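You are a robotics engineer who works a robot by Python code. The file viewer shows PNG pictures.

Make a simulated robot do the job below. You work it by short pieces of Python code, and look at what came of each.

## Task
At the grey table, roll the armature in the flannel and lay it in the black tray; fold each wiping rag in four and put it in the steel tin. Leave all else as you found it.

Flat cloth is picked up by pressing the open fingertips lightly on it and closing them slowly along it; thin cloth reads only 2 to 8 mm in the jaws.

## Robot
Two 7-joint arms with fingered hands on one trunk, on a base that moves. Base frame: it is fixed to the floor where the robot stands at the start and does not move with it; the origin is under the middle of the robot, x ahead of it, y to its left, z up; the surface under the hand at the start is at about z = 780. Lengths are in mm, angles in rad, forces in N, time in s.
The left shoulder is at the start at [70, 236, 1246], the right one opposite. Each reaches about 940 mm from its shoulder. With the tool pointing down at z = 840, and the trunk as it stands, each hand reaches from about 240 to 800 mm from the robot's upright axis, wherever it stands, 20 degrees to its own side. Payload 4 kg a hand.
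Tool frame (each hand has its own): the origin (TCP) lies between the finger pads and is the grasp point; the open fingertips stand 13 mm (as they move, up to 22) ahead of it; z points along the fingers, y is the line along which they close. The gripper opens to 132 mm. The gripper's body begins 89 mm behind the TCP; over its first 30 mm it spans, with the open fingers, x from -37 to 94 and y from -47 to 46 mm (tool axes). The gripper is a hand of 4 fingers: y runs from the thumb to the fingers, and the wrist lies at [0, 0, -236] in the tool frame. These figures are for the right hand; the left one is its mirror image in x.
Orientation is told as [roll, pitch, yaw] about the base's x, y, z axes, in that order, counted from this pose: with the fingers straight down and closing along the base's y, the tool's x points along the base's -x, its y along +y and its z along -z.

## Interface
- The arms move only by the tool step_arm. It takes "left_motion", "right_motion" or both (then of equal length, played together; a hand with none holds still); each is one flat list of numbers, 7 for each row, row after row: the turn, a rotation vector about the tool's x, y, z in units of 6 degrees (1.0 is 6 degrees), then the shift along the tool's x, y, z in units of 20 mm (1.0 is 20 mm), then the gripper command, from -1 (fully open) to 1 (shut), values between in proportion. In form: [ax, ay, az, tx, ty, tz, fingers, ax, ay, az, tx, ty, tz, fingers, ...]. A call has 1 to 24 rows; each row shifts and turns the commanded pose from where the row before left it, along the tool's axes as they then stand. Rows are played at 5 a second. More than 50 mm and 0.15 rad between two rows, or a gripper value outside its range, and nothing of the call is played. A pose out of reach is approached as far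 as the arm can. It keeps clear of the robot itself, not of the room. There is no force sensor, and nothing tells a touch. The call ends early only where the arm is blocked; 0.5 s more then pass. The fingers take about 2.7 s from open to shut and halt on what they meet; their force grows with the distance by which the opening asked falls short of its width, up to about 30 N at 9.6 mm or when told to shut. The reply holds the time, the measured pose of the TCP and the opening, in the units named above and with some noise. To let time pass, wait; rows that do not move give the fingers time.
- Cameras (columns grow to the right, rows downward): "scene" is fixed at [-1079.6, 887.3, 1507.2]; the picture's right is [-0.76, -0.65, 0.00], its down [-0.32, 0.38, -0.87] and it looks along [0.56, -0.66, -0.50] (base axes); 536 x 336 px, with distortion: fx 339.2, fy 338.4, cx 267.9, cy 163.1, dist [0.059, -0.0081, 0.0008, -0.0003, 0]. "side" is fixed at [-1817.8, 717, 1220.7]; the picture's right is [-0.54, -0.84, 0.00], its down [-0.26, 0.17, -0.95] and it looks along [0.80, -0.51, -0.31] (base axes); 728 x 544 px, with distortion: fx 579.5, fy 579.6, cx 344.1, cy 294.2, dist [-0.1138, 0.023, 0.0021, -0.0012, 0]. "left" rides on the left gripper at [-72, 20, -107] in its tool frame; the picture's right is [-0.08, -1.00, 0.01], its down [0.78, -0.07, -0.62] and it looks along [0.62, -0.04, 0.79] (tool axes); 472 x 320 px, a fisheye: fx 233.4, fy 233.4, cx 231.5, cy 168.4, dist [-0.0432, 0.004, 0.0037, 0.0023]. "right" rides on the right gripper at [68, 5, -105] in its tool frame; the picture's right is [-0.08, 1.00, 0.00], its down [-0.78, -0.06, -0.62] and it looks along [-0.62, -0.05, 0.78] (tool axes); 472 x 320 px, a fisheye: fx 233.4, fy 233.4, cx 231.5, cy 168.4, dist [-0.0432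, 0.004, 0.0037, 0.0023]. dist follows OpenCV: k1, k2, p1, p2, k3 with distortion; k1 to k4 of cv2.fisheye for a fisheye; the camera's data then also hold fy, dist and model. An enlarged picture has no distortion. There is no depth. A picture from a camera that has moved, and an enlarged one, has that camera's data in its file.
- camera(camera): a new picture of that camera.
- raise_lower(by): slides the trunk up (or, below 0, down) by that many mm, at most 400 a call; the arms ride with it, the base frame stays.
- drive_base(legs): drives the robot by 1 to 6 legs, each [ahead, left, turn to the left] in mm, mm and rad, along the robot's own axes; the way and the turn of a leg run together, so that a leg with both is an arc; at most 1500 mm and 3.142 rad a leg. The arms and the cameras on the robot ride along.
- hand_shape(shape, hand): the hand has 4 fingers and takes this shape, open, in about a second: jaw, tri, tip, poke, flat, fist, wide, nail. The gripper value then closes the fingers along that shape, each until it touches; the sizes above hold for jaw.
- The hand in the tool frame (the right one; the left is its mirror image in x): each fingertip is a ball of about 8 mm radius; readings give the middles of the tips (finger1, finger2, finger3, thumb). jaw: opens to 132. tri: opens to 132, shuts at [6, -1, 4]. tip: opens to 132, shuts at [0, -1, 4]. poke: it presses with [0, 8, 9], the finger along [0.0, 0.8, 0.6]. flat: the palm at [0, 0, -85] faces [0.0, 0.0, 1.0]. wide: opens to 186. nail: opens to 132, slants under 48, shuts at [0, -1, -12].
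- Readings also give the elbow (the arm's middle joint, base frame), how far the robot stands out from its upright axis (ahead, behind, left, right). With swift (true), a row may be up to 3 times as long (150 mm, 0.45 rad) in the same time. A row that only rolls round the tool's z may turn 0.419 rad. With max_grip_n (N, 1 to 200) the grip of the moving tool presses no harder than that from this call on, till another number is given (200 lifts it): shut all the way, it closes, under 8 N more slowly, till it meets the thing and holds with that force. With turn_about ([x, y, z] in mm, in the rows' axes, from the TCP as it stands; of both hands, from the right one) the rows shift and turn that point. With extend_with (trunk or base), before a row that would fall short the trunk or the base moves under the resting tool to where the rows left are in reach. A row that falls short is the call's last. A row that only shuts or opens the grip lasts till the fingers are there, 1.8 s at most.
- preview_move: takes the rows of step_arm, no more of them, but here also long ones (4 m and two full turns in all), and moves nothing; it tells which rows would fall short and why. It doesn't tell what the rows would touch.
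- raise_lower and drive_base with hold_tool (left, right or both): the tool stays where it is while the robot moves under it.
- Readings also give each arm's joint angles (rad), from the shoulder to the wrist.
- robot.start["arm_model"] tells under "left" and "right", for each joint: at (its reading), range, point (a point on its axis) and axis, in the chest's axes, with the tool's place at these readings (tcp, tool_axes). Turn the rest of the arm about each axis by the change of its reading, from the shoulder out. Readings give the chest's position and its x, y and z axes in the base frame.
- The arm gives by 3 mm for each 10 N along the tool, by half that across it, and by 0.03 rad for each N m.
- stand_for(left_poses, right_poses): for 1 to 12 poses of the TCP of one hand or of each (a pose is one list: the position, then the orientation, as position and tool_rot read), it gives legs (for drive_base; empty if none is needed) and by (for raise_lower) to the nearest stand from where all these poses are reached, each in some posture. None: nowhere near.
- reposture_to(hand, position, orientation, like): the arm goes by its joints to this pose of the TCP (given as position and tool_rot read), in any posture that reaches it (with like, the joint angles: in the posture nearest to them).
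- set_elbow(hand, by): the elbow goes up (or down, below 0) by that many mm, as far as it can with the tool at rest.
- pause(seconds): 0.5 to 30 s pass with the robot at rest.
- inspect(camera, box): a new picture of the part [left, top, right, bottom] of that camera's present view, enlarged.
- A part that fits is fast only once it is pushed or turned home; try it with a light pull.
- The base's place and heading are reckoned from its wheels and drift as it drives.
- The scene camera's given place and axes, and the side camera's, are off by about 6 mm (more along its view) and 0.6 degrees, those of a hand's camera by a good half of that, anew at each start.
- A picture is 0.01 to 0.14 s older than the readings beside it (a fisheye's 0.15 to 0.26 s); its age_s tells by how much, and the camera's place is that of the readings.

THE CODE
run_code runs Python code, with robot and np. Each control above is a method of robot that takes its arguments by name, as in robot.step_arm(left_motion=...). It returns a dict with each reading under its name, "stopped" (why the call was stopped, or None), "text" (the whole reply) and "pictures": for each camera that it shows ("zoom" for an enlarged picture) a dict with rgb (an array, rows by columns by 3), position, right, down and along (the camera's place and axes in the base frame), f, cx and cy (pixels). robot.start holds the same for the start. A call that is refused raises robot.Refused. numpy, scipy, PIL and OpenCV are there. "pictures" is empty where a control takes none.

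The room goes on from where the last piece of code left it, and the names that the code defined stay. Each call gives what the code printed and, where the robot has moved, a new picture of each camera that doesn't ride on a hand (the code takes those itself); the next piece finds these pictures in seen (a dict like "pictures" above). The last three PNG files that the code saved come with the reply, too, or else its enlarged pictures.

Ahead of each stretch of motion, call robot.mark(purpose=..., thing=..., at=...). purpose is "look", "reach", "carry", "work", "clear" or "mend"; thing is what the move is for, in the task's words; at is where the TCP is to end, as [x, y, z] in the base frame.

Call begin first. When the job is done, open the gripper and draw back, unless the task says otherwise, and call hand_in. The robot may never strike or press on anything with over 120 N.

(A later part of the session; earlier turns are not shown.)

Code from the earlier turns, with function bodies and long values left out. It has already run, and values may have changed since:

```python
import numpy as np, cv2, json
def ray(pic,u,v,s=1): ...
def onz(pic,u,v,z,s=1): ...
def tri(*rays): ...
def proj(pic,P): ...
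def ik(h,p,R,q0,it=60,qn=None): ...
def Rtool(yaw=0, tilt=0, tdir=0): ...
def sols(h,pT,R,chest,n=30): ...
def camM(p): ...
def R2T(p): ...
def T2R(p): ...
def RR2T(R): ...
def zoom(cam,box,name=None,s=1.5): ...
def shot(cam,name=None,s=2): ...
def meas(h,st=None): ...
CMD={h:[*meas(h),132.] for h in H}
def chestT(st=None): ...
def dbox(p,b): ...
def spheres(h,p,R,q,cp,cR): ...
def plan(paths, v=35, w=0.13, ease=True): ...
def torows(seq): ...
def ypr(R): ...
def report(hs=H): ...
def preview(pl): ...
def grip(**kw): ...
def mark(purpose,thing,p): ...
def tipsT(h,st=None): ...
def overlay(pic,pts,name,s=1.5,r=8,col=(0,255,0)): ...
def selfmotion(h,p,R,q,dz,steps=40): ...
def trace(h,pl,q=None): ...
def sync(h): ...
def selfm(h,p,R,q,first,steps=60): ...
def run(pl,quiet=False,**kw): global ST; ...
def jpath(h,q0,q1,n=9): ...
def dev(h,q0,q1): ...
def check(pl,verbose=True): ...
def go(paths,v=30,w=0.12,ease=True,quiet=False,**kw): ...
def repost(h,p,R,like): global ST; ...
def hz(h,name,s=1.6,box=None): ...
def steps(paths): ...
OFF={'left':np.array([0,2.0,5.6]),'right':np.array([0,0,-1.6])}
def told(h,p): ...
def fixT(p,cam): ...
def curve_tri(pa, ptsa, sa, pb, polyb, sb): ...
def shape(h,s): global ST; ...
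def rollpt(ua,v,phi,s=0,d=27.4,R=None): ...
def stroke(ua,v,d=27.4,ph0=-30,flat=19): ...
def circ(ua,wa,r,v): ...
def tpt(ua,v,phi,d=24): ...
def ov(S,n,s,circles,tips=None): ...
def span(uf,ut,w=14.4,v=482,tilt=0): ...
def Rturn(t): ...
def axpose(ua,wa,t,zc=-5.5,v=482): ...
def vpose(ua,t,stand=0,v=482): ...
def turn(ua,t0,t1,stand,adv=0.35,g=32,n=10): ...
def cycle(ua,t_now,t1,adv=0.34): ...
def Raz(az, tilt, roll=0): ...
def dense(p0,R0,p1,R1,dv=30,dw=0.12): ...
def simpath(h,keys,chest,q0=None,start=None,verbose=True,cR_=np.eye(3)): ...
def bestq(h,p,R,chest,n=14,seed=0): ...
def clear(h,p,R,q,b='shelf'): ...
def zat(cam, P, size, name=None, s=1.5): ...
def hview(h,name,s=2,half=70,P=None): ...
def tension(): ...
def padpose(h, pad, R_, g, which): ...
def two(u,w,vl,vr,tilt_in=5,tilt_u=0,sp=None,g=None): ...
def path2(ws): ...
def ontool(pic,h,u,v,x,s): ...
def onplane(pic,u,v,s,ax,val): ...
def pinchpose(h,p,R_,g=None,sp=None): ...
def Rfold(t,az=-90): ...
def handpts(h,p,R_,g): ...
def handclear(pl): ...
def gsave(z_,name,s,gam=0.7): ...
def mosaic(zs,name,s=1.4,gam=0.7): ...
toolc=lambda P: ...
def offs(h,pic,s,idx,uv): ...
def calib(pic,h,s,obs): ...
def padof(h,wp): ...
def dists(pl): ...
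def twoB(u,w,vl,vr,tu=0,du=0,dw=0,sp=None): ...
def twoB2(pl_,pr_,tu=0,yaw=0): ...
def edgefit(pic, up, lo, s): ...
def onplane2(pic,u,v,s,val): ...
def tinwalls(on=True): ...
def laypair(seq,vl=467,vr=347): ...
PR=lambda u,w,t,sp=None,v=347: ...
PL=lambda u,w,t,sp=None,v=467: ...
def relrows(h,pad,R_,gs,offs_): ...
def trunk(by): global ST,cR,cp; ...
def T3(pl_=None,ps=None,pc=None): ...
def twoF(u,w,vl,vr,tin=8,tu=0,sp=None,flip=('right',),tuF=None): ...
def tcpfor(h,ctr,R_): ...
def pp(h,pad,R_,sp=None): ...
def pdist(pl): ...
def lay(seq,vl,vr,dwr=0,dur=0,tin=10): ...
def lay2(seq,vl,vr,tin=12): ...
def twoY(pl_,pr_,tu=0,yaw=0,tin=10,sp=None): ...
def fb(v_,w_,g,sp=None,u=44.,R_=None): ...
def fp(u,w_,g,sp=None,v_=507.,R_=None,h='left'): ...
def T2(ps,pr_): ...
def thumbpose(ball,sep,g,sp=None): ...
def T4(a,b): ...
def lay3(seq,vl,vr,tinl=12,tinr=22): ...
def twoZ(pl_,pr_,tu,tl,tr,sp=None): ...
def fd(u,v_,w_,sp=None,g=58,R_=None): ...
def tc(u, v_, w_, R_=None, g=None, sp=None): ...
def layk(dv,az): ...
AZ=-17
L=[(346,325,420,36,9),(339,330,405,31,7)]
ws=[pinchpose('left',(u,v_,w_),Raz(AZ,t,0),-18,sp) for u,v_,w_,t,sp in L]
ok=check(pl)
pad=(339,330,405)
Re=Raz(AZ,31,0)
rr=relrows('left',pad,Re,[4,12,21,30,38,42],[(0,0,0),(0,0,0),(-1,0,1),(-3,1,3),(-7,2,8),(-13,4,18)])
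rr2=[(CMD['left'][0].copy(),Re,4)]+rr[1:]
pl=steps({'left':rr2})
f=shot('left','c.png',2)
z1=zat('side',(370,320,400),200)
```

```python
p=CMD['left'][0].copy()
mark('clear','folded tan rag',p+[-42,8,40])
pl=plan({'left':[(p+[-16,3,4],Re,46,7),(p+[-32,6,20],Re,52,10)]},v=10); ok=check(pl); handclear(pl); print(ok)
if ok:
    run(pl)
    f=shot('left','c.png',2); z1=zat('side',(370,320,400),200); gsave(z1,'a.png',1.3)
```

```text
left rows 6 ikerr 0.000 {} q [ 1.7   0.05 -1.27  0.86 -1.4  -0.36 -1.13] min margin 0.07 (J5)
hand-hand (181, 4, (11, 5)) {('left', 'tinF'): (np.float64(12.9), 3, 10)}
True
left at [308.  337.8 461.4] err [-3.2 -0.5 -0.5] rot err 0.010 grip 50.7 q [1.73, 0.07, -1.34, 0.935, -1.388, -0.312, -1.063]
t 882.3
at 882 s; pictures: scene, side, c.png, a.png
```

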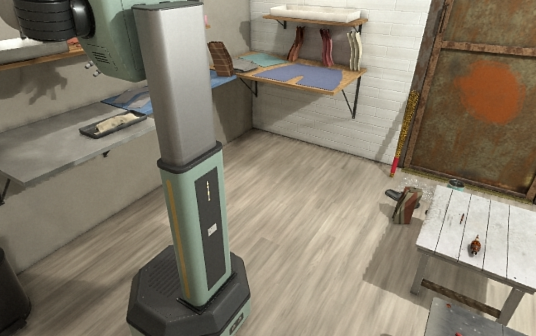

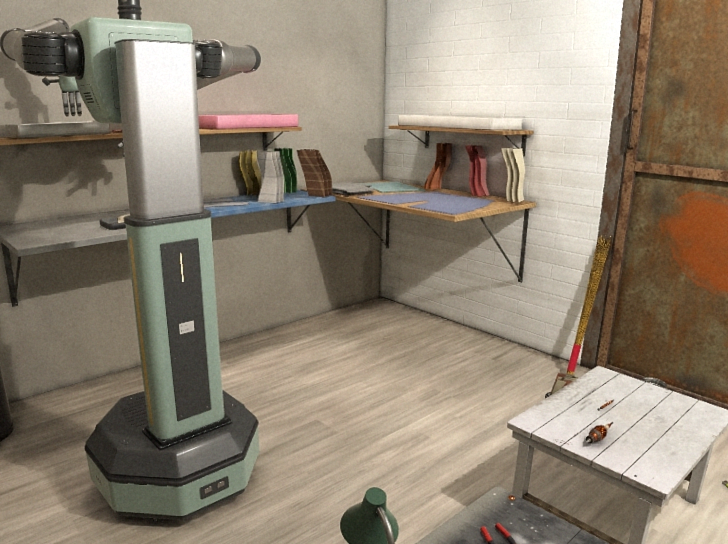

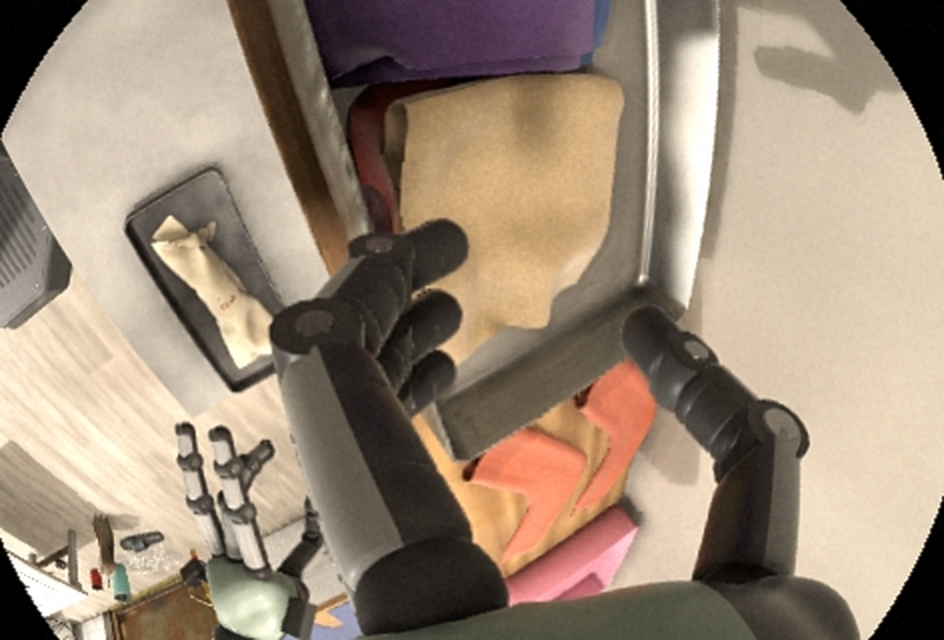

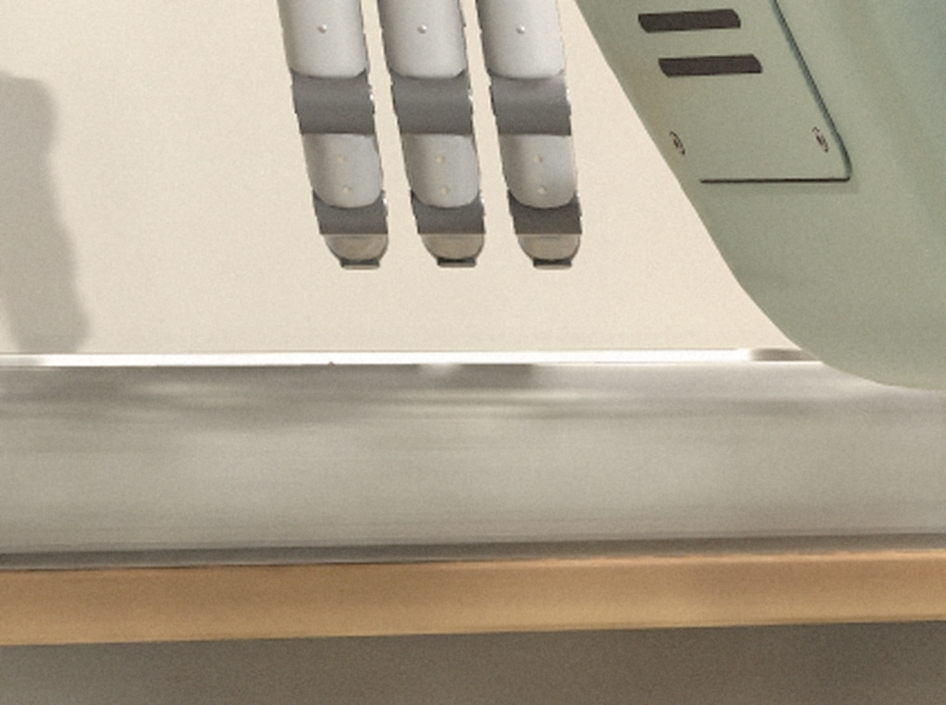

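```python
z3=zoom('left',[170,20,340,190],'d.png',2.2)
z4=zoom('left',[245,105,315,175],'b.png',2.0)
print([onz(f,a,b,360,2).round() for a,b in [(622,88),(385,105),(607,235),(577,280),(551,298),(545,328),(500,326),(465,355)]])
```

```text
[array([442., 360., 360.]), array([312., 386., 360.]), array([426., 269., 360.]), array([400., 248., 360.]), array([379., 245., 360.]), array([373., 224., 360.]), array([342., 247., 360.]), array([317., 240., 360.])]
at 882 s; pictures: d.png, b.png
```

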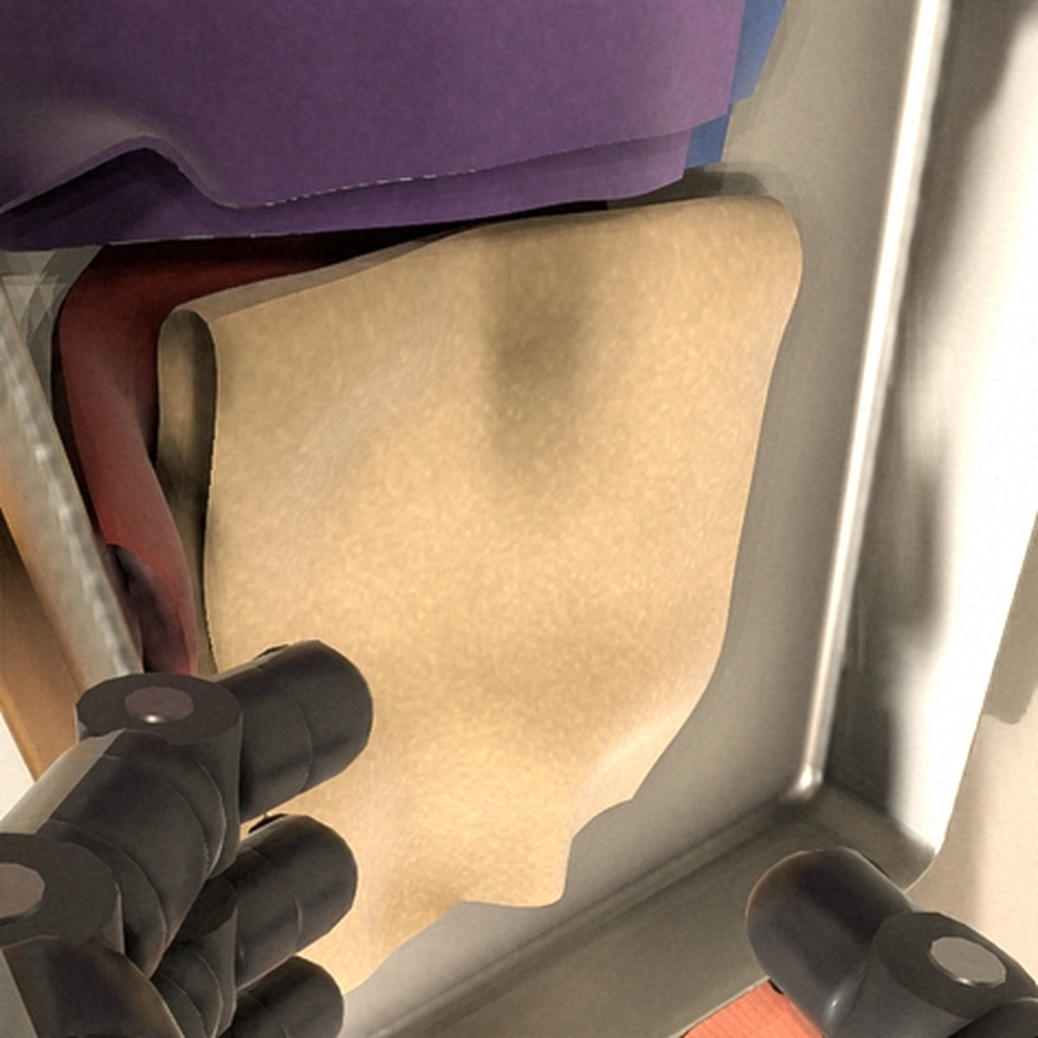

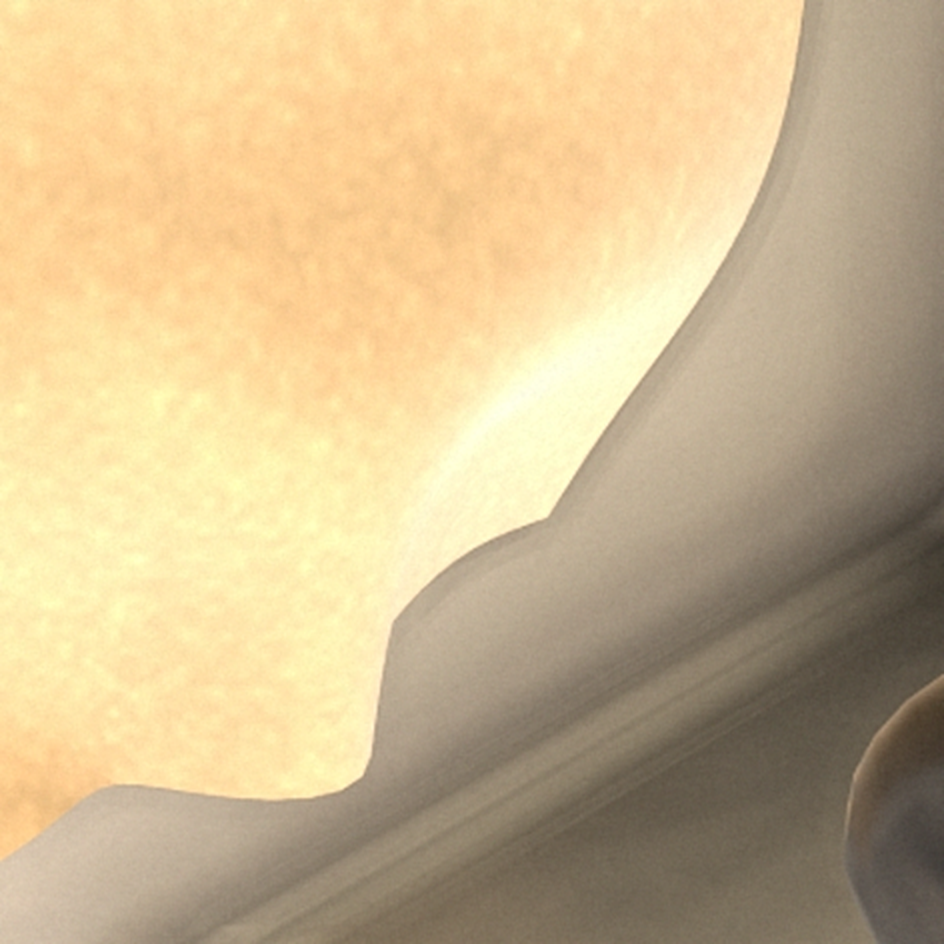

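```python
fA=f; zA=z3
mark('clear','steel tin',(270,330,545))
pl=plan({'left':[((290,334,505),Raz(-20,30,0),70,16),((272,330,545),Raz(-24,28,0),90,16)]},v=15); ok=check(pl); handclear(pl); print(ok)
if ok:
    run(pl)
    f=shot('left','c.png',2)
    c=proj(f,np.array([375,310,360.])); print(c)
    z3=zoom('left',[max(0,c[0]-60),max(0,c[1]-60),c[0]+60,c[1]+60],'d.png',2.2)
```

```text
left rows 7 ikerr 0.001 {} q [ 1.96  0.04 -1.49  0.89 -1.44  0.03 -1.11] min margin 0.02 (J5)
hand-hand (183, 0, (11, 5)) {}
True
left at [267.7 328.5 544.5] err [-4.3 -1.5 -0.5] rot err 0.010 grip 84.0 q [2.035, 0.066, -1.649, 1.002, -1.354, 0.154, -0.995]
t 884.1
[257.56  56.23]
at 884 s; pictures: scene, side, c.png, d.png
```

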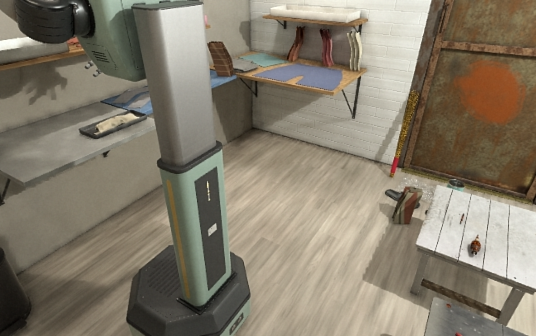

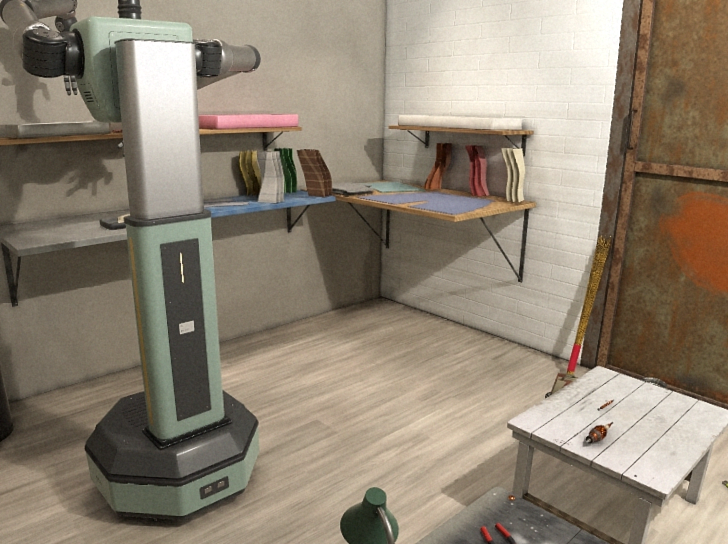

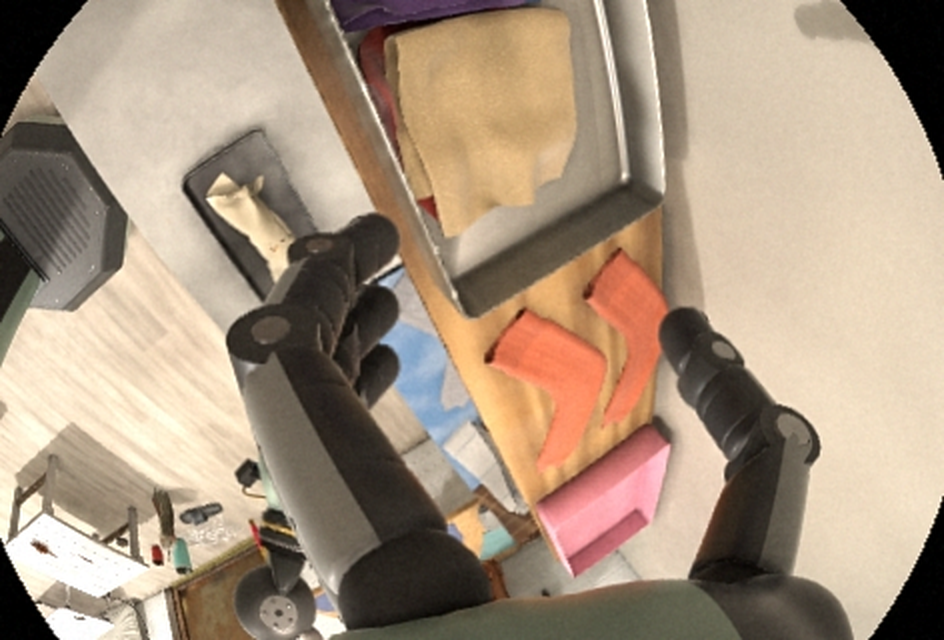

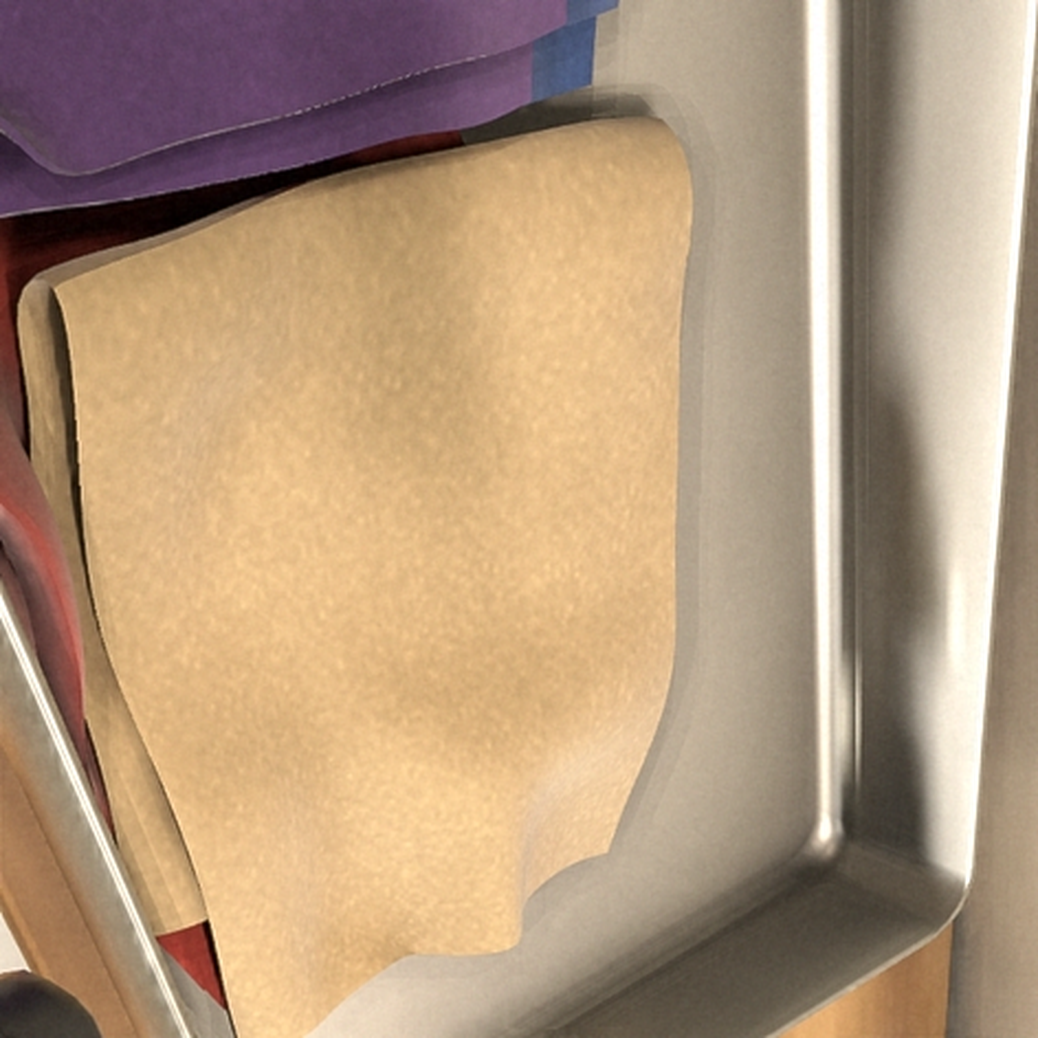

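```python
print('ridge',tri(ray(zA,560,900,2.2),ray(z3,517,945,2.2)))
print('far corner',tri(ray(zA,632,800,2.2),ray(z3,608,852,2.2)))
print('notch',tri(ray(zA,465,903,2.2),ray(z3,412,956,2.2)),tri(ray(zA,575,838,2.2),ray(z3,523,905,2.2)))
print('crease near',tri(ray(zA,205,320,2.2),ray(z3,54,288,2.2)),'crease far',tri(ray(zA,770,198,2.2),ray(z3,657,118,2.2)))
print('flap near',[onz(f,447,238,w_,2).round() for w_ in (356,365,375)],'lower near',[onz(z3,160,934,w_,2.2).round() for w_ in (358,365)],[onz(z3,205,920,w_,2.2).round() for w_ in (358,365)])
```

```text
ridge (array([357.4 , 254.82, 384.75]), [0.3, 0.3])
far corner (array([395.97, 248.83, 364.35]), [0.1, 0.1])
notch (array([337.67, 260.36, 376.19]), [0.8, 0.8]) (array([371.19, 253.11, 369.97]), [2.6, 2.6])
crease near (array([305.95, 392.85, 394.56]), [0.5, 0.5]) crease far (array([420.67, 372.82, 371.9 ]), [0.5, 0.5])
flap near [array([300., 246., 356.]), array([298., 252., 365.]), array([295., 259., 375.])] lower near [array([292., 284., 358.]), array([291., 288., 365.])] [array([302., 282., 358.]), array([300., 286., 365.])]
at 884 s; pictures: none, as the robot has not moved
```

```python
zr=zat('left',(150,170,15),300); gsave(zr,'a.png',1.8,gam=1.2)
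z2=zat('scene',(150,165,20),330); gsave(z2,'b.png',1.8,gam=1.0)
fr=shot('right','c.png',2)
```

```text
at 884 s; pictures: a.png, b.png, c.png
```

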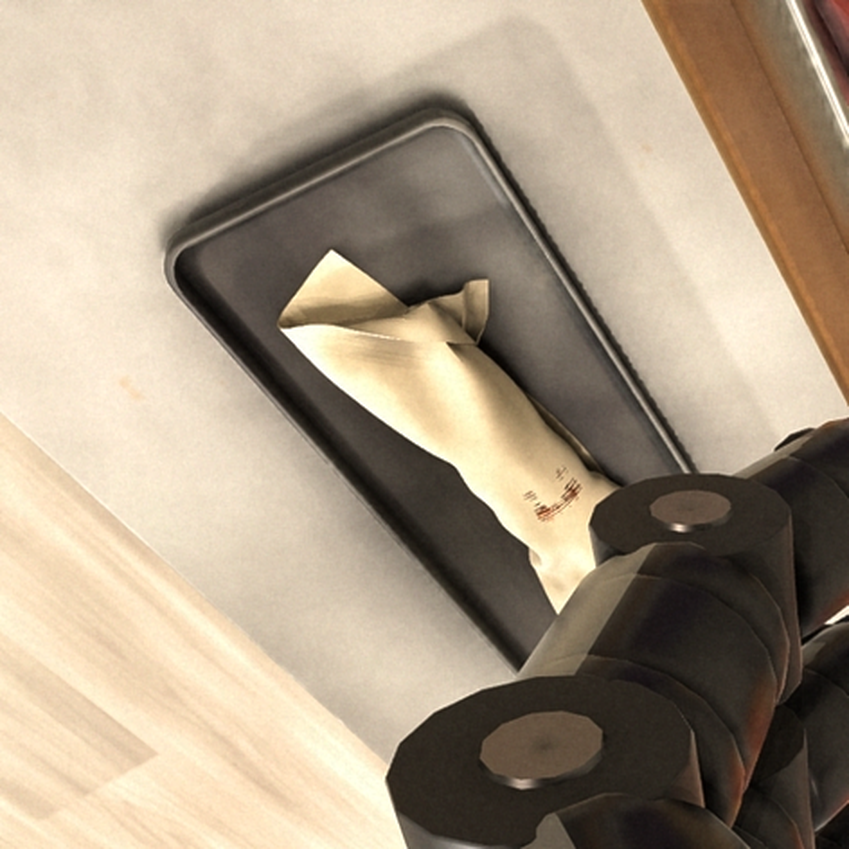

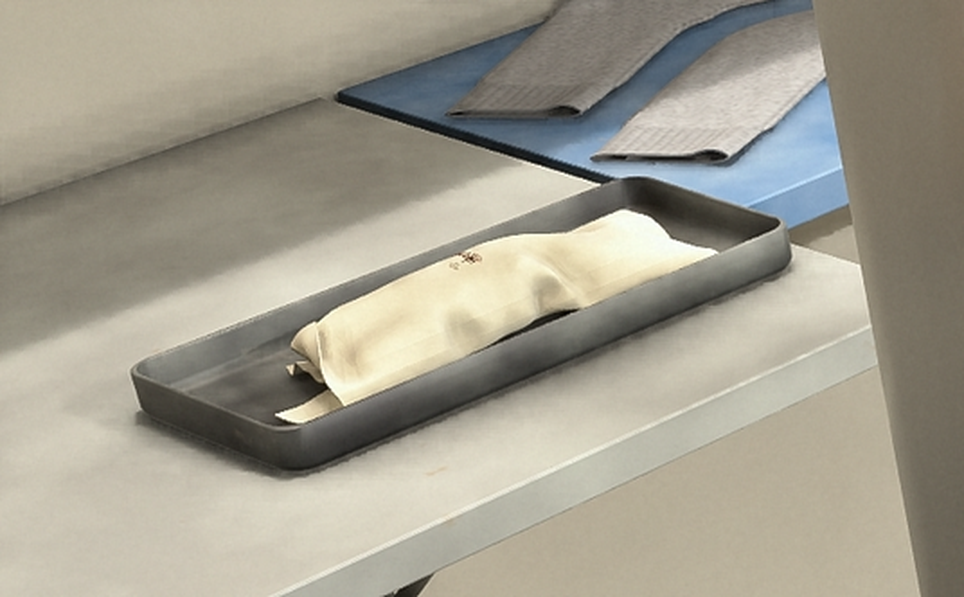

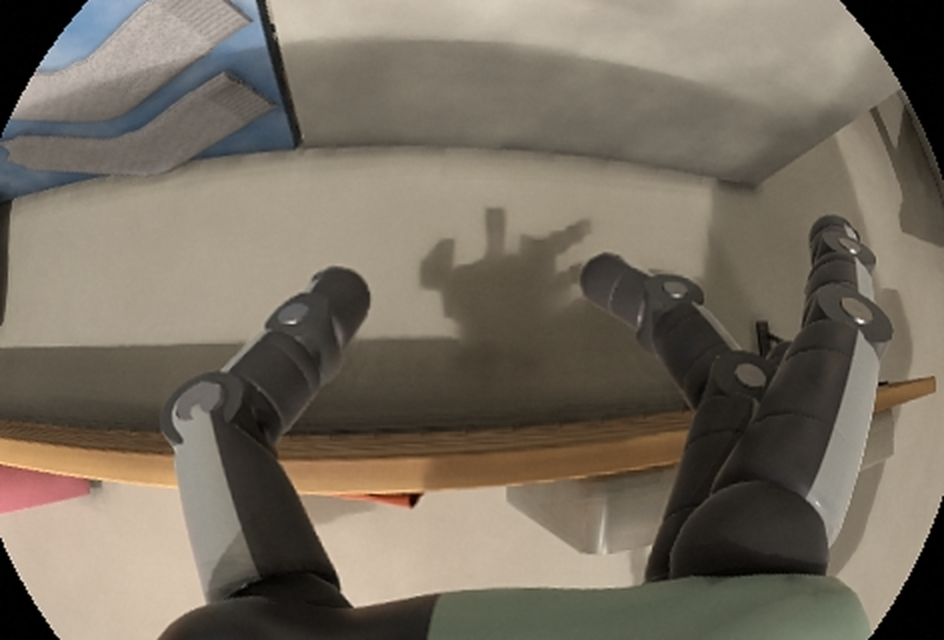

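```python
mark('clear','steel tin',(165,470,540))
pr=CMD['right'][0].copy()
pl=plan({'left':[((220,400,548),Raz(-24,36,0),112,26),((165,470,540),Raz(-22,44,0),132,26)],
         'right':[(pr+[-25,0,0],None,100,26),(pr+[-50,0,0],None,132,26)]},v=24); ok=check(pl); handclear(pl); print(ok)
if ok:
    run(pl)
    f=shot('left','c.png',2)
    c=proj(f,np.array([375,385,370.])); print(c)
    z3=zoom('left',[max(0,c[0]-85),max(0,c[1]-85),c[0]+85,c[1]+85],'d.png',2.2)
    z1=zat('side',(370,400,390),420); gsave(z1,'a.png',1.3)
```

```text
left rows 8 ikerr 0.001 {} q [ 1.98  0.77 -1.5   2.02 -1.28 -0.18 -0.67] min margin 0.12 (J5)
right rows 8 ikerr 0.000 {} q [ 1.78  1.09 -2.11  2.22 -0.66 -0.65  0.64] min margin 0.29 (J4)
hand-hand (213, 0, (10, 6)) {}
True
left at [160.8 469.7 538.5] err [-4.2 -0.3 -1.5] rot err 0.008 grip 132.0 q [2.101, 0.764, -1.634, 2.054, -1.206, -0.148, -0.621]
right at [113.5 123.1 278.9] err [-1.1 -1.9 -0.2] rot err 0.003 grip 132.0 q [1.768, 1.126, -2.098, 2.239, -0.653, -0.654, 0.614]
t 886.8
[277.25  66.69]
at 887 s; pictures: scene, side, c.png, d.png, a.png
```

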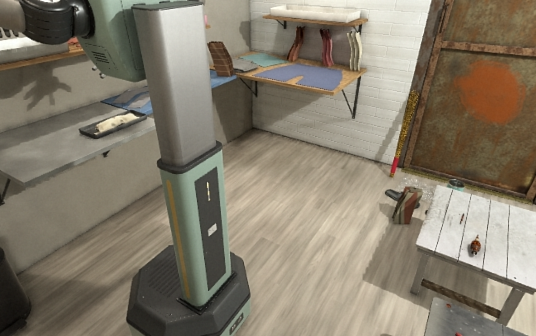

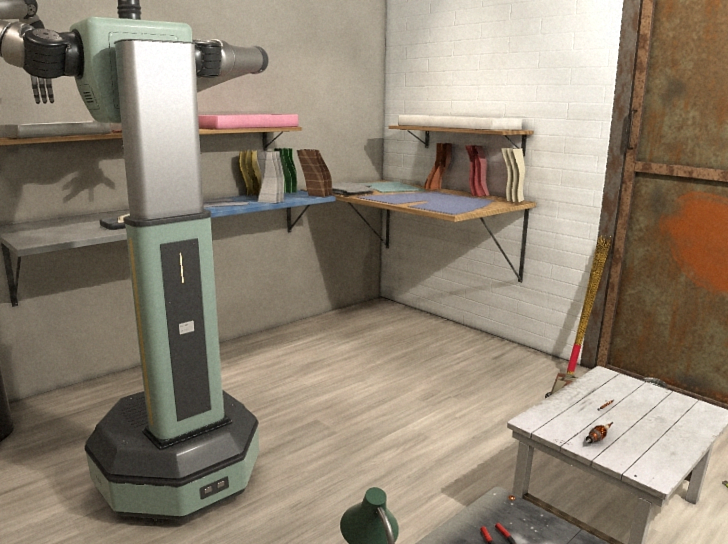

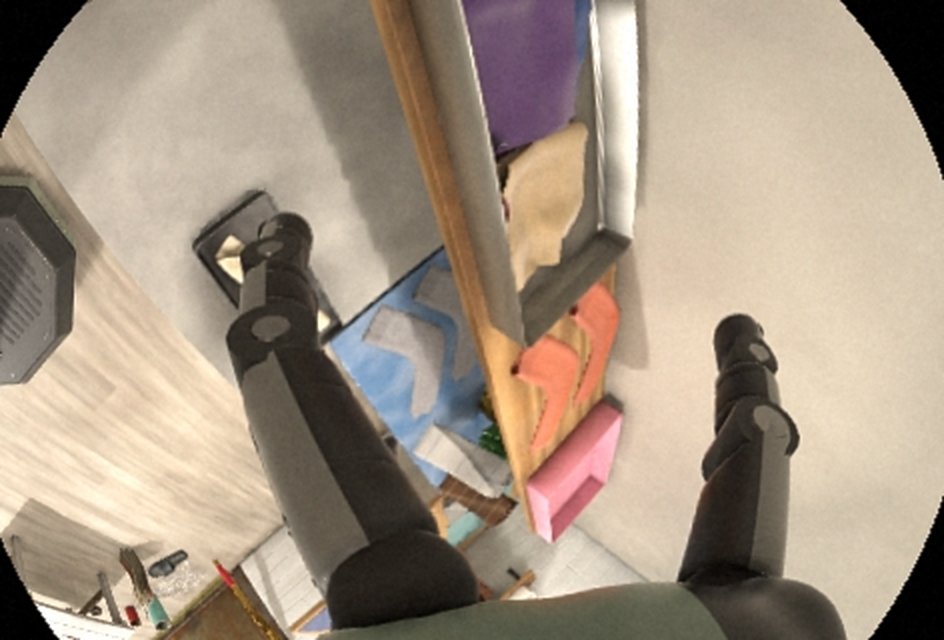

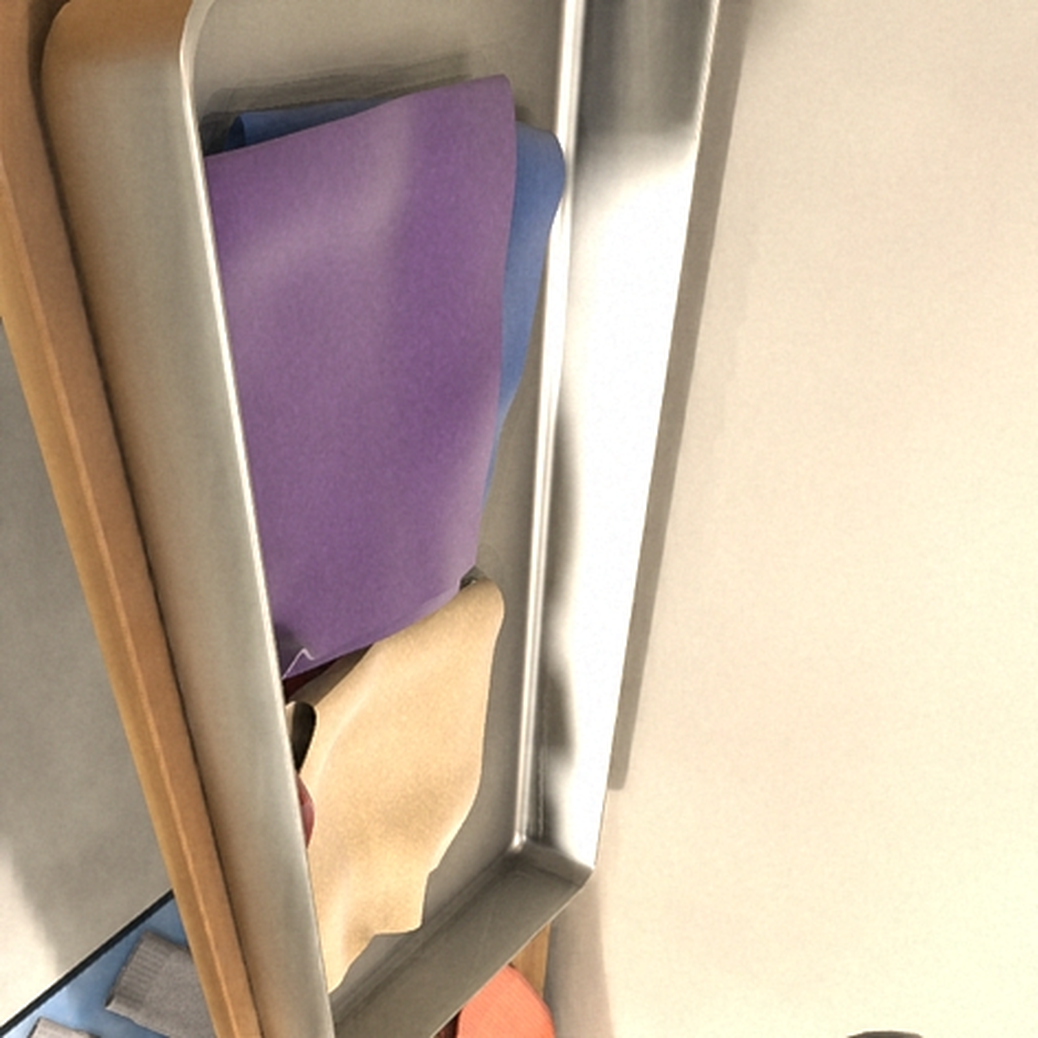

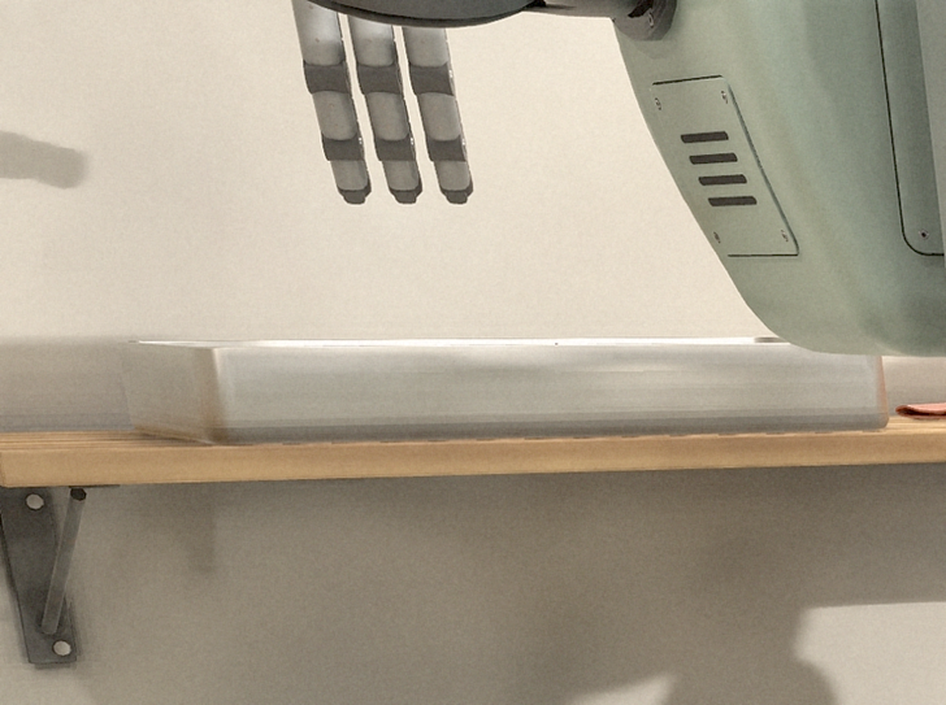

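Request:
hand_in()

```text
Handed in.
```

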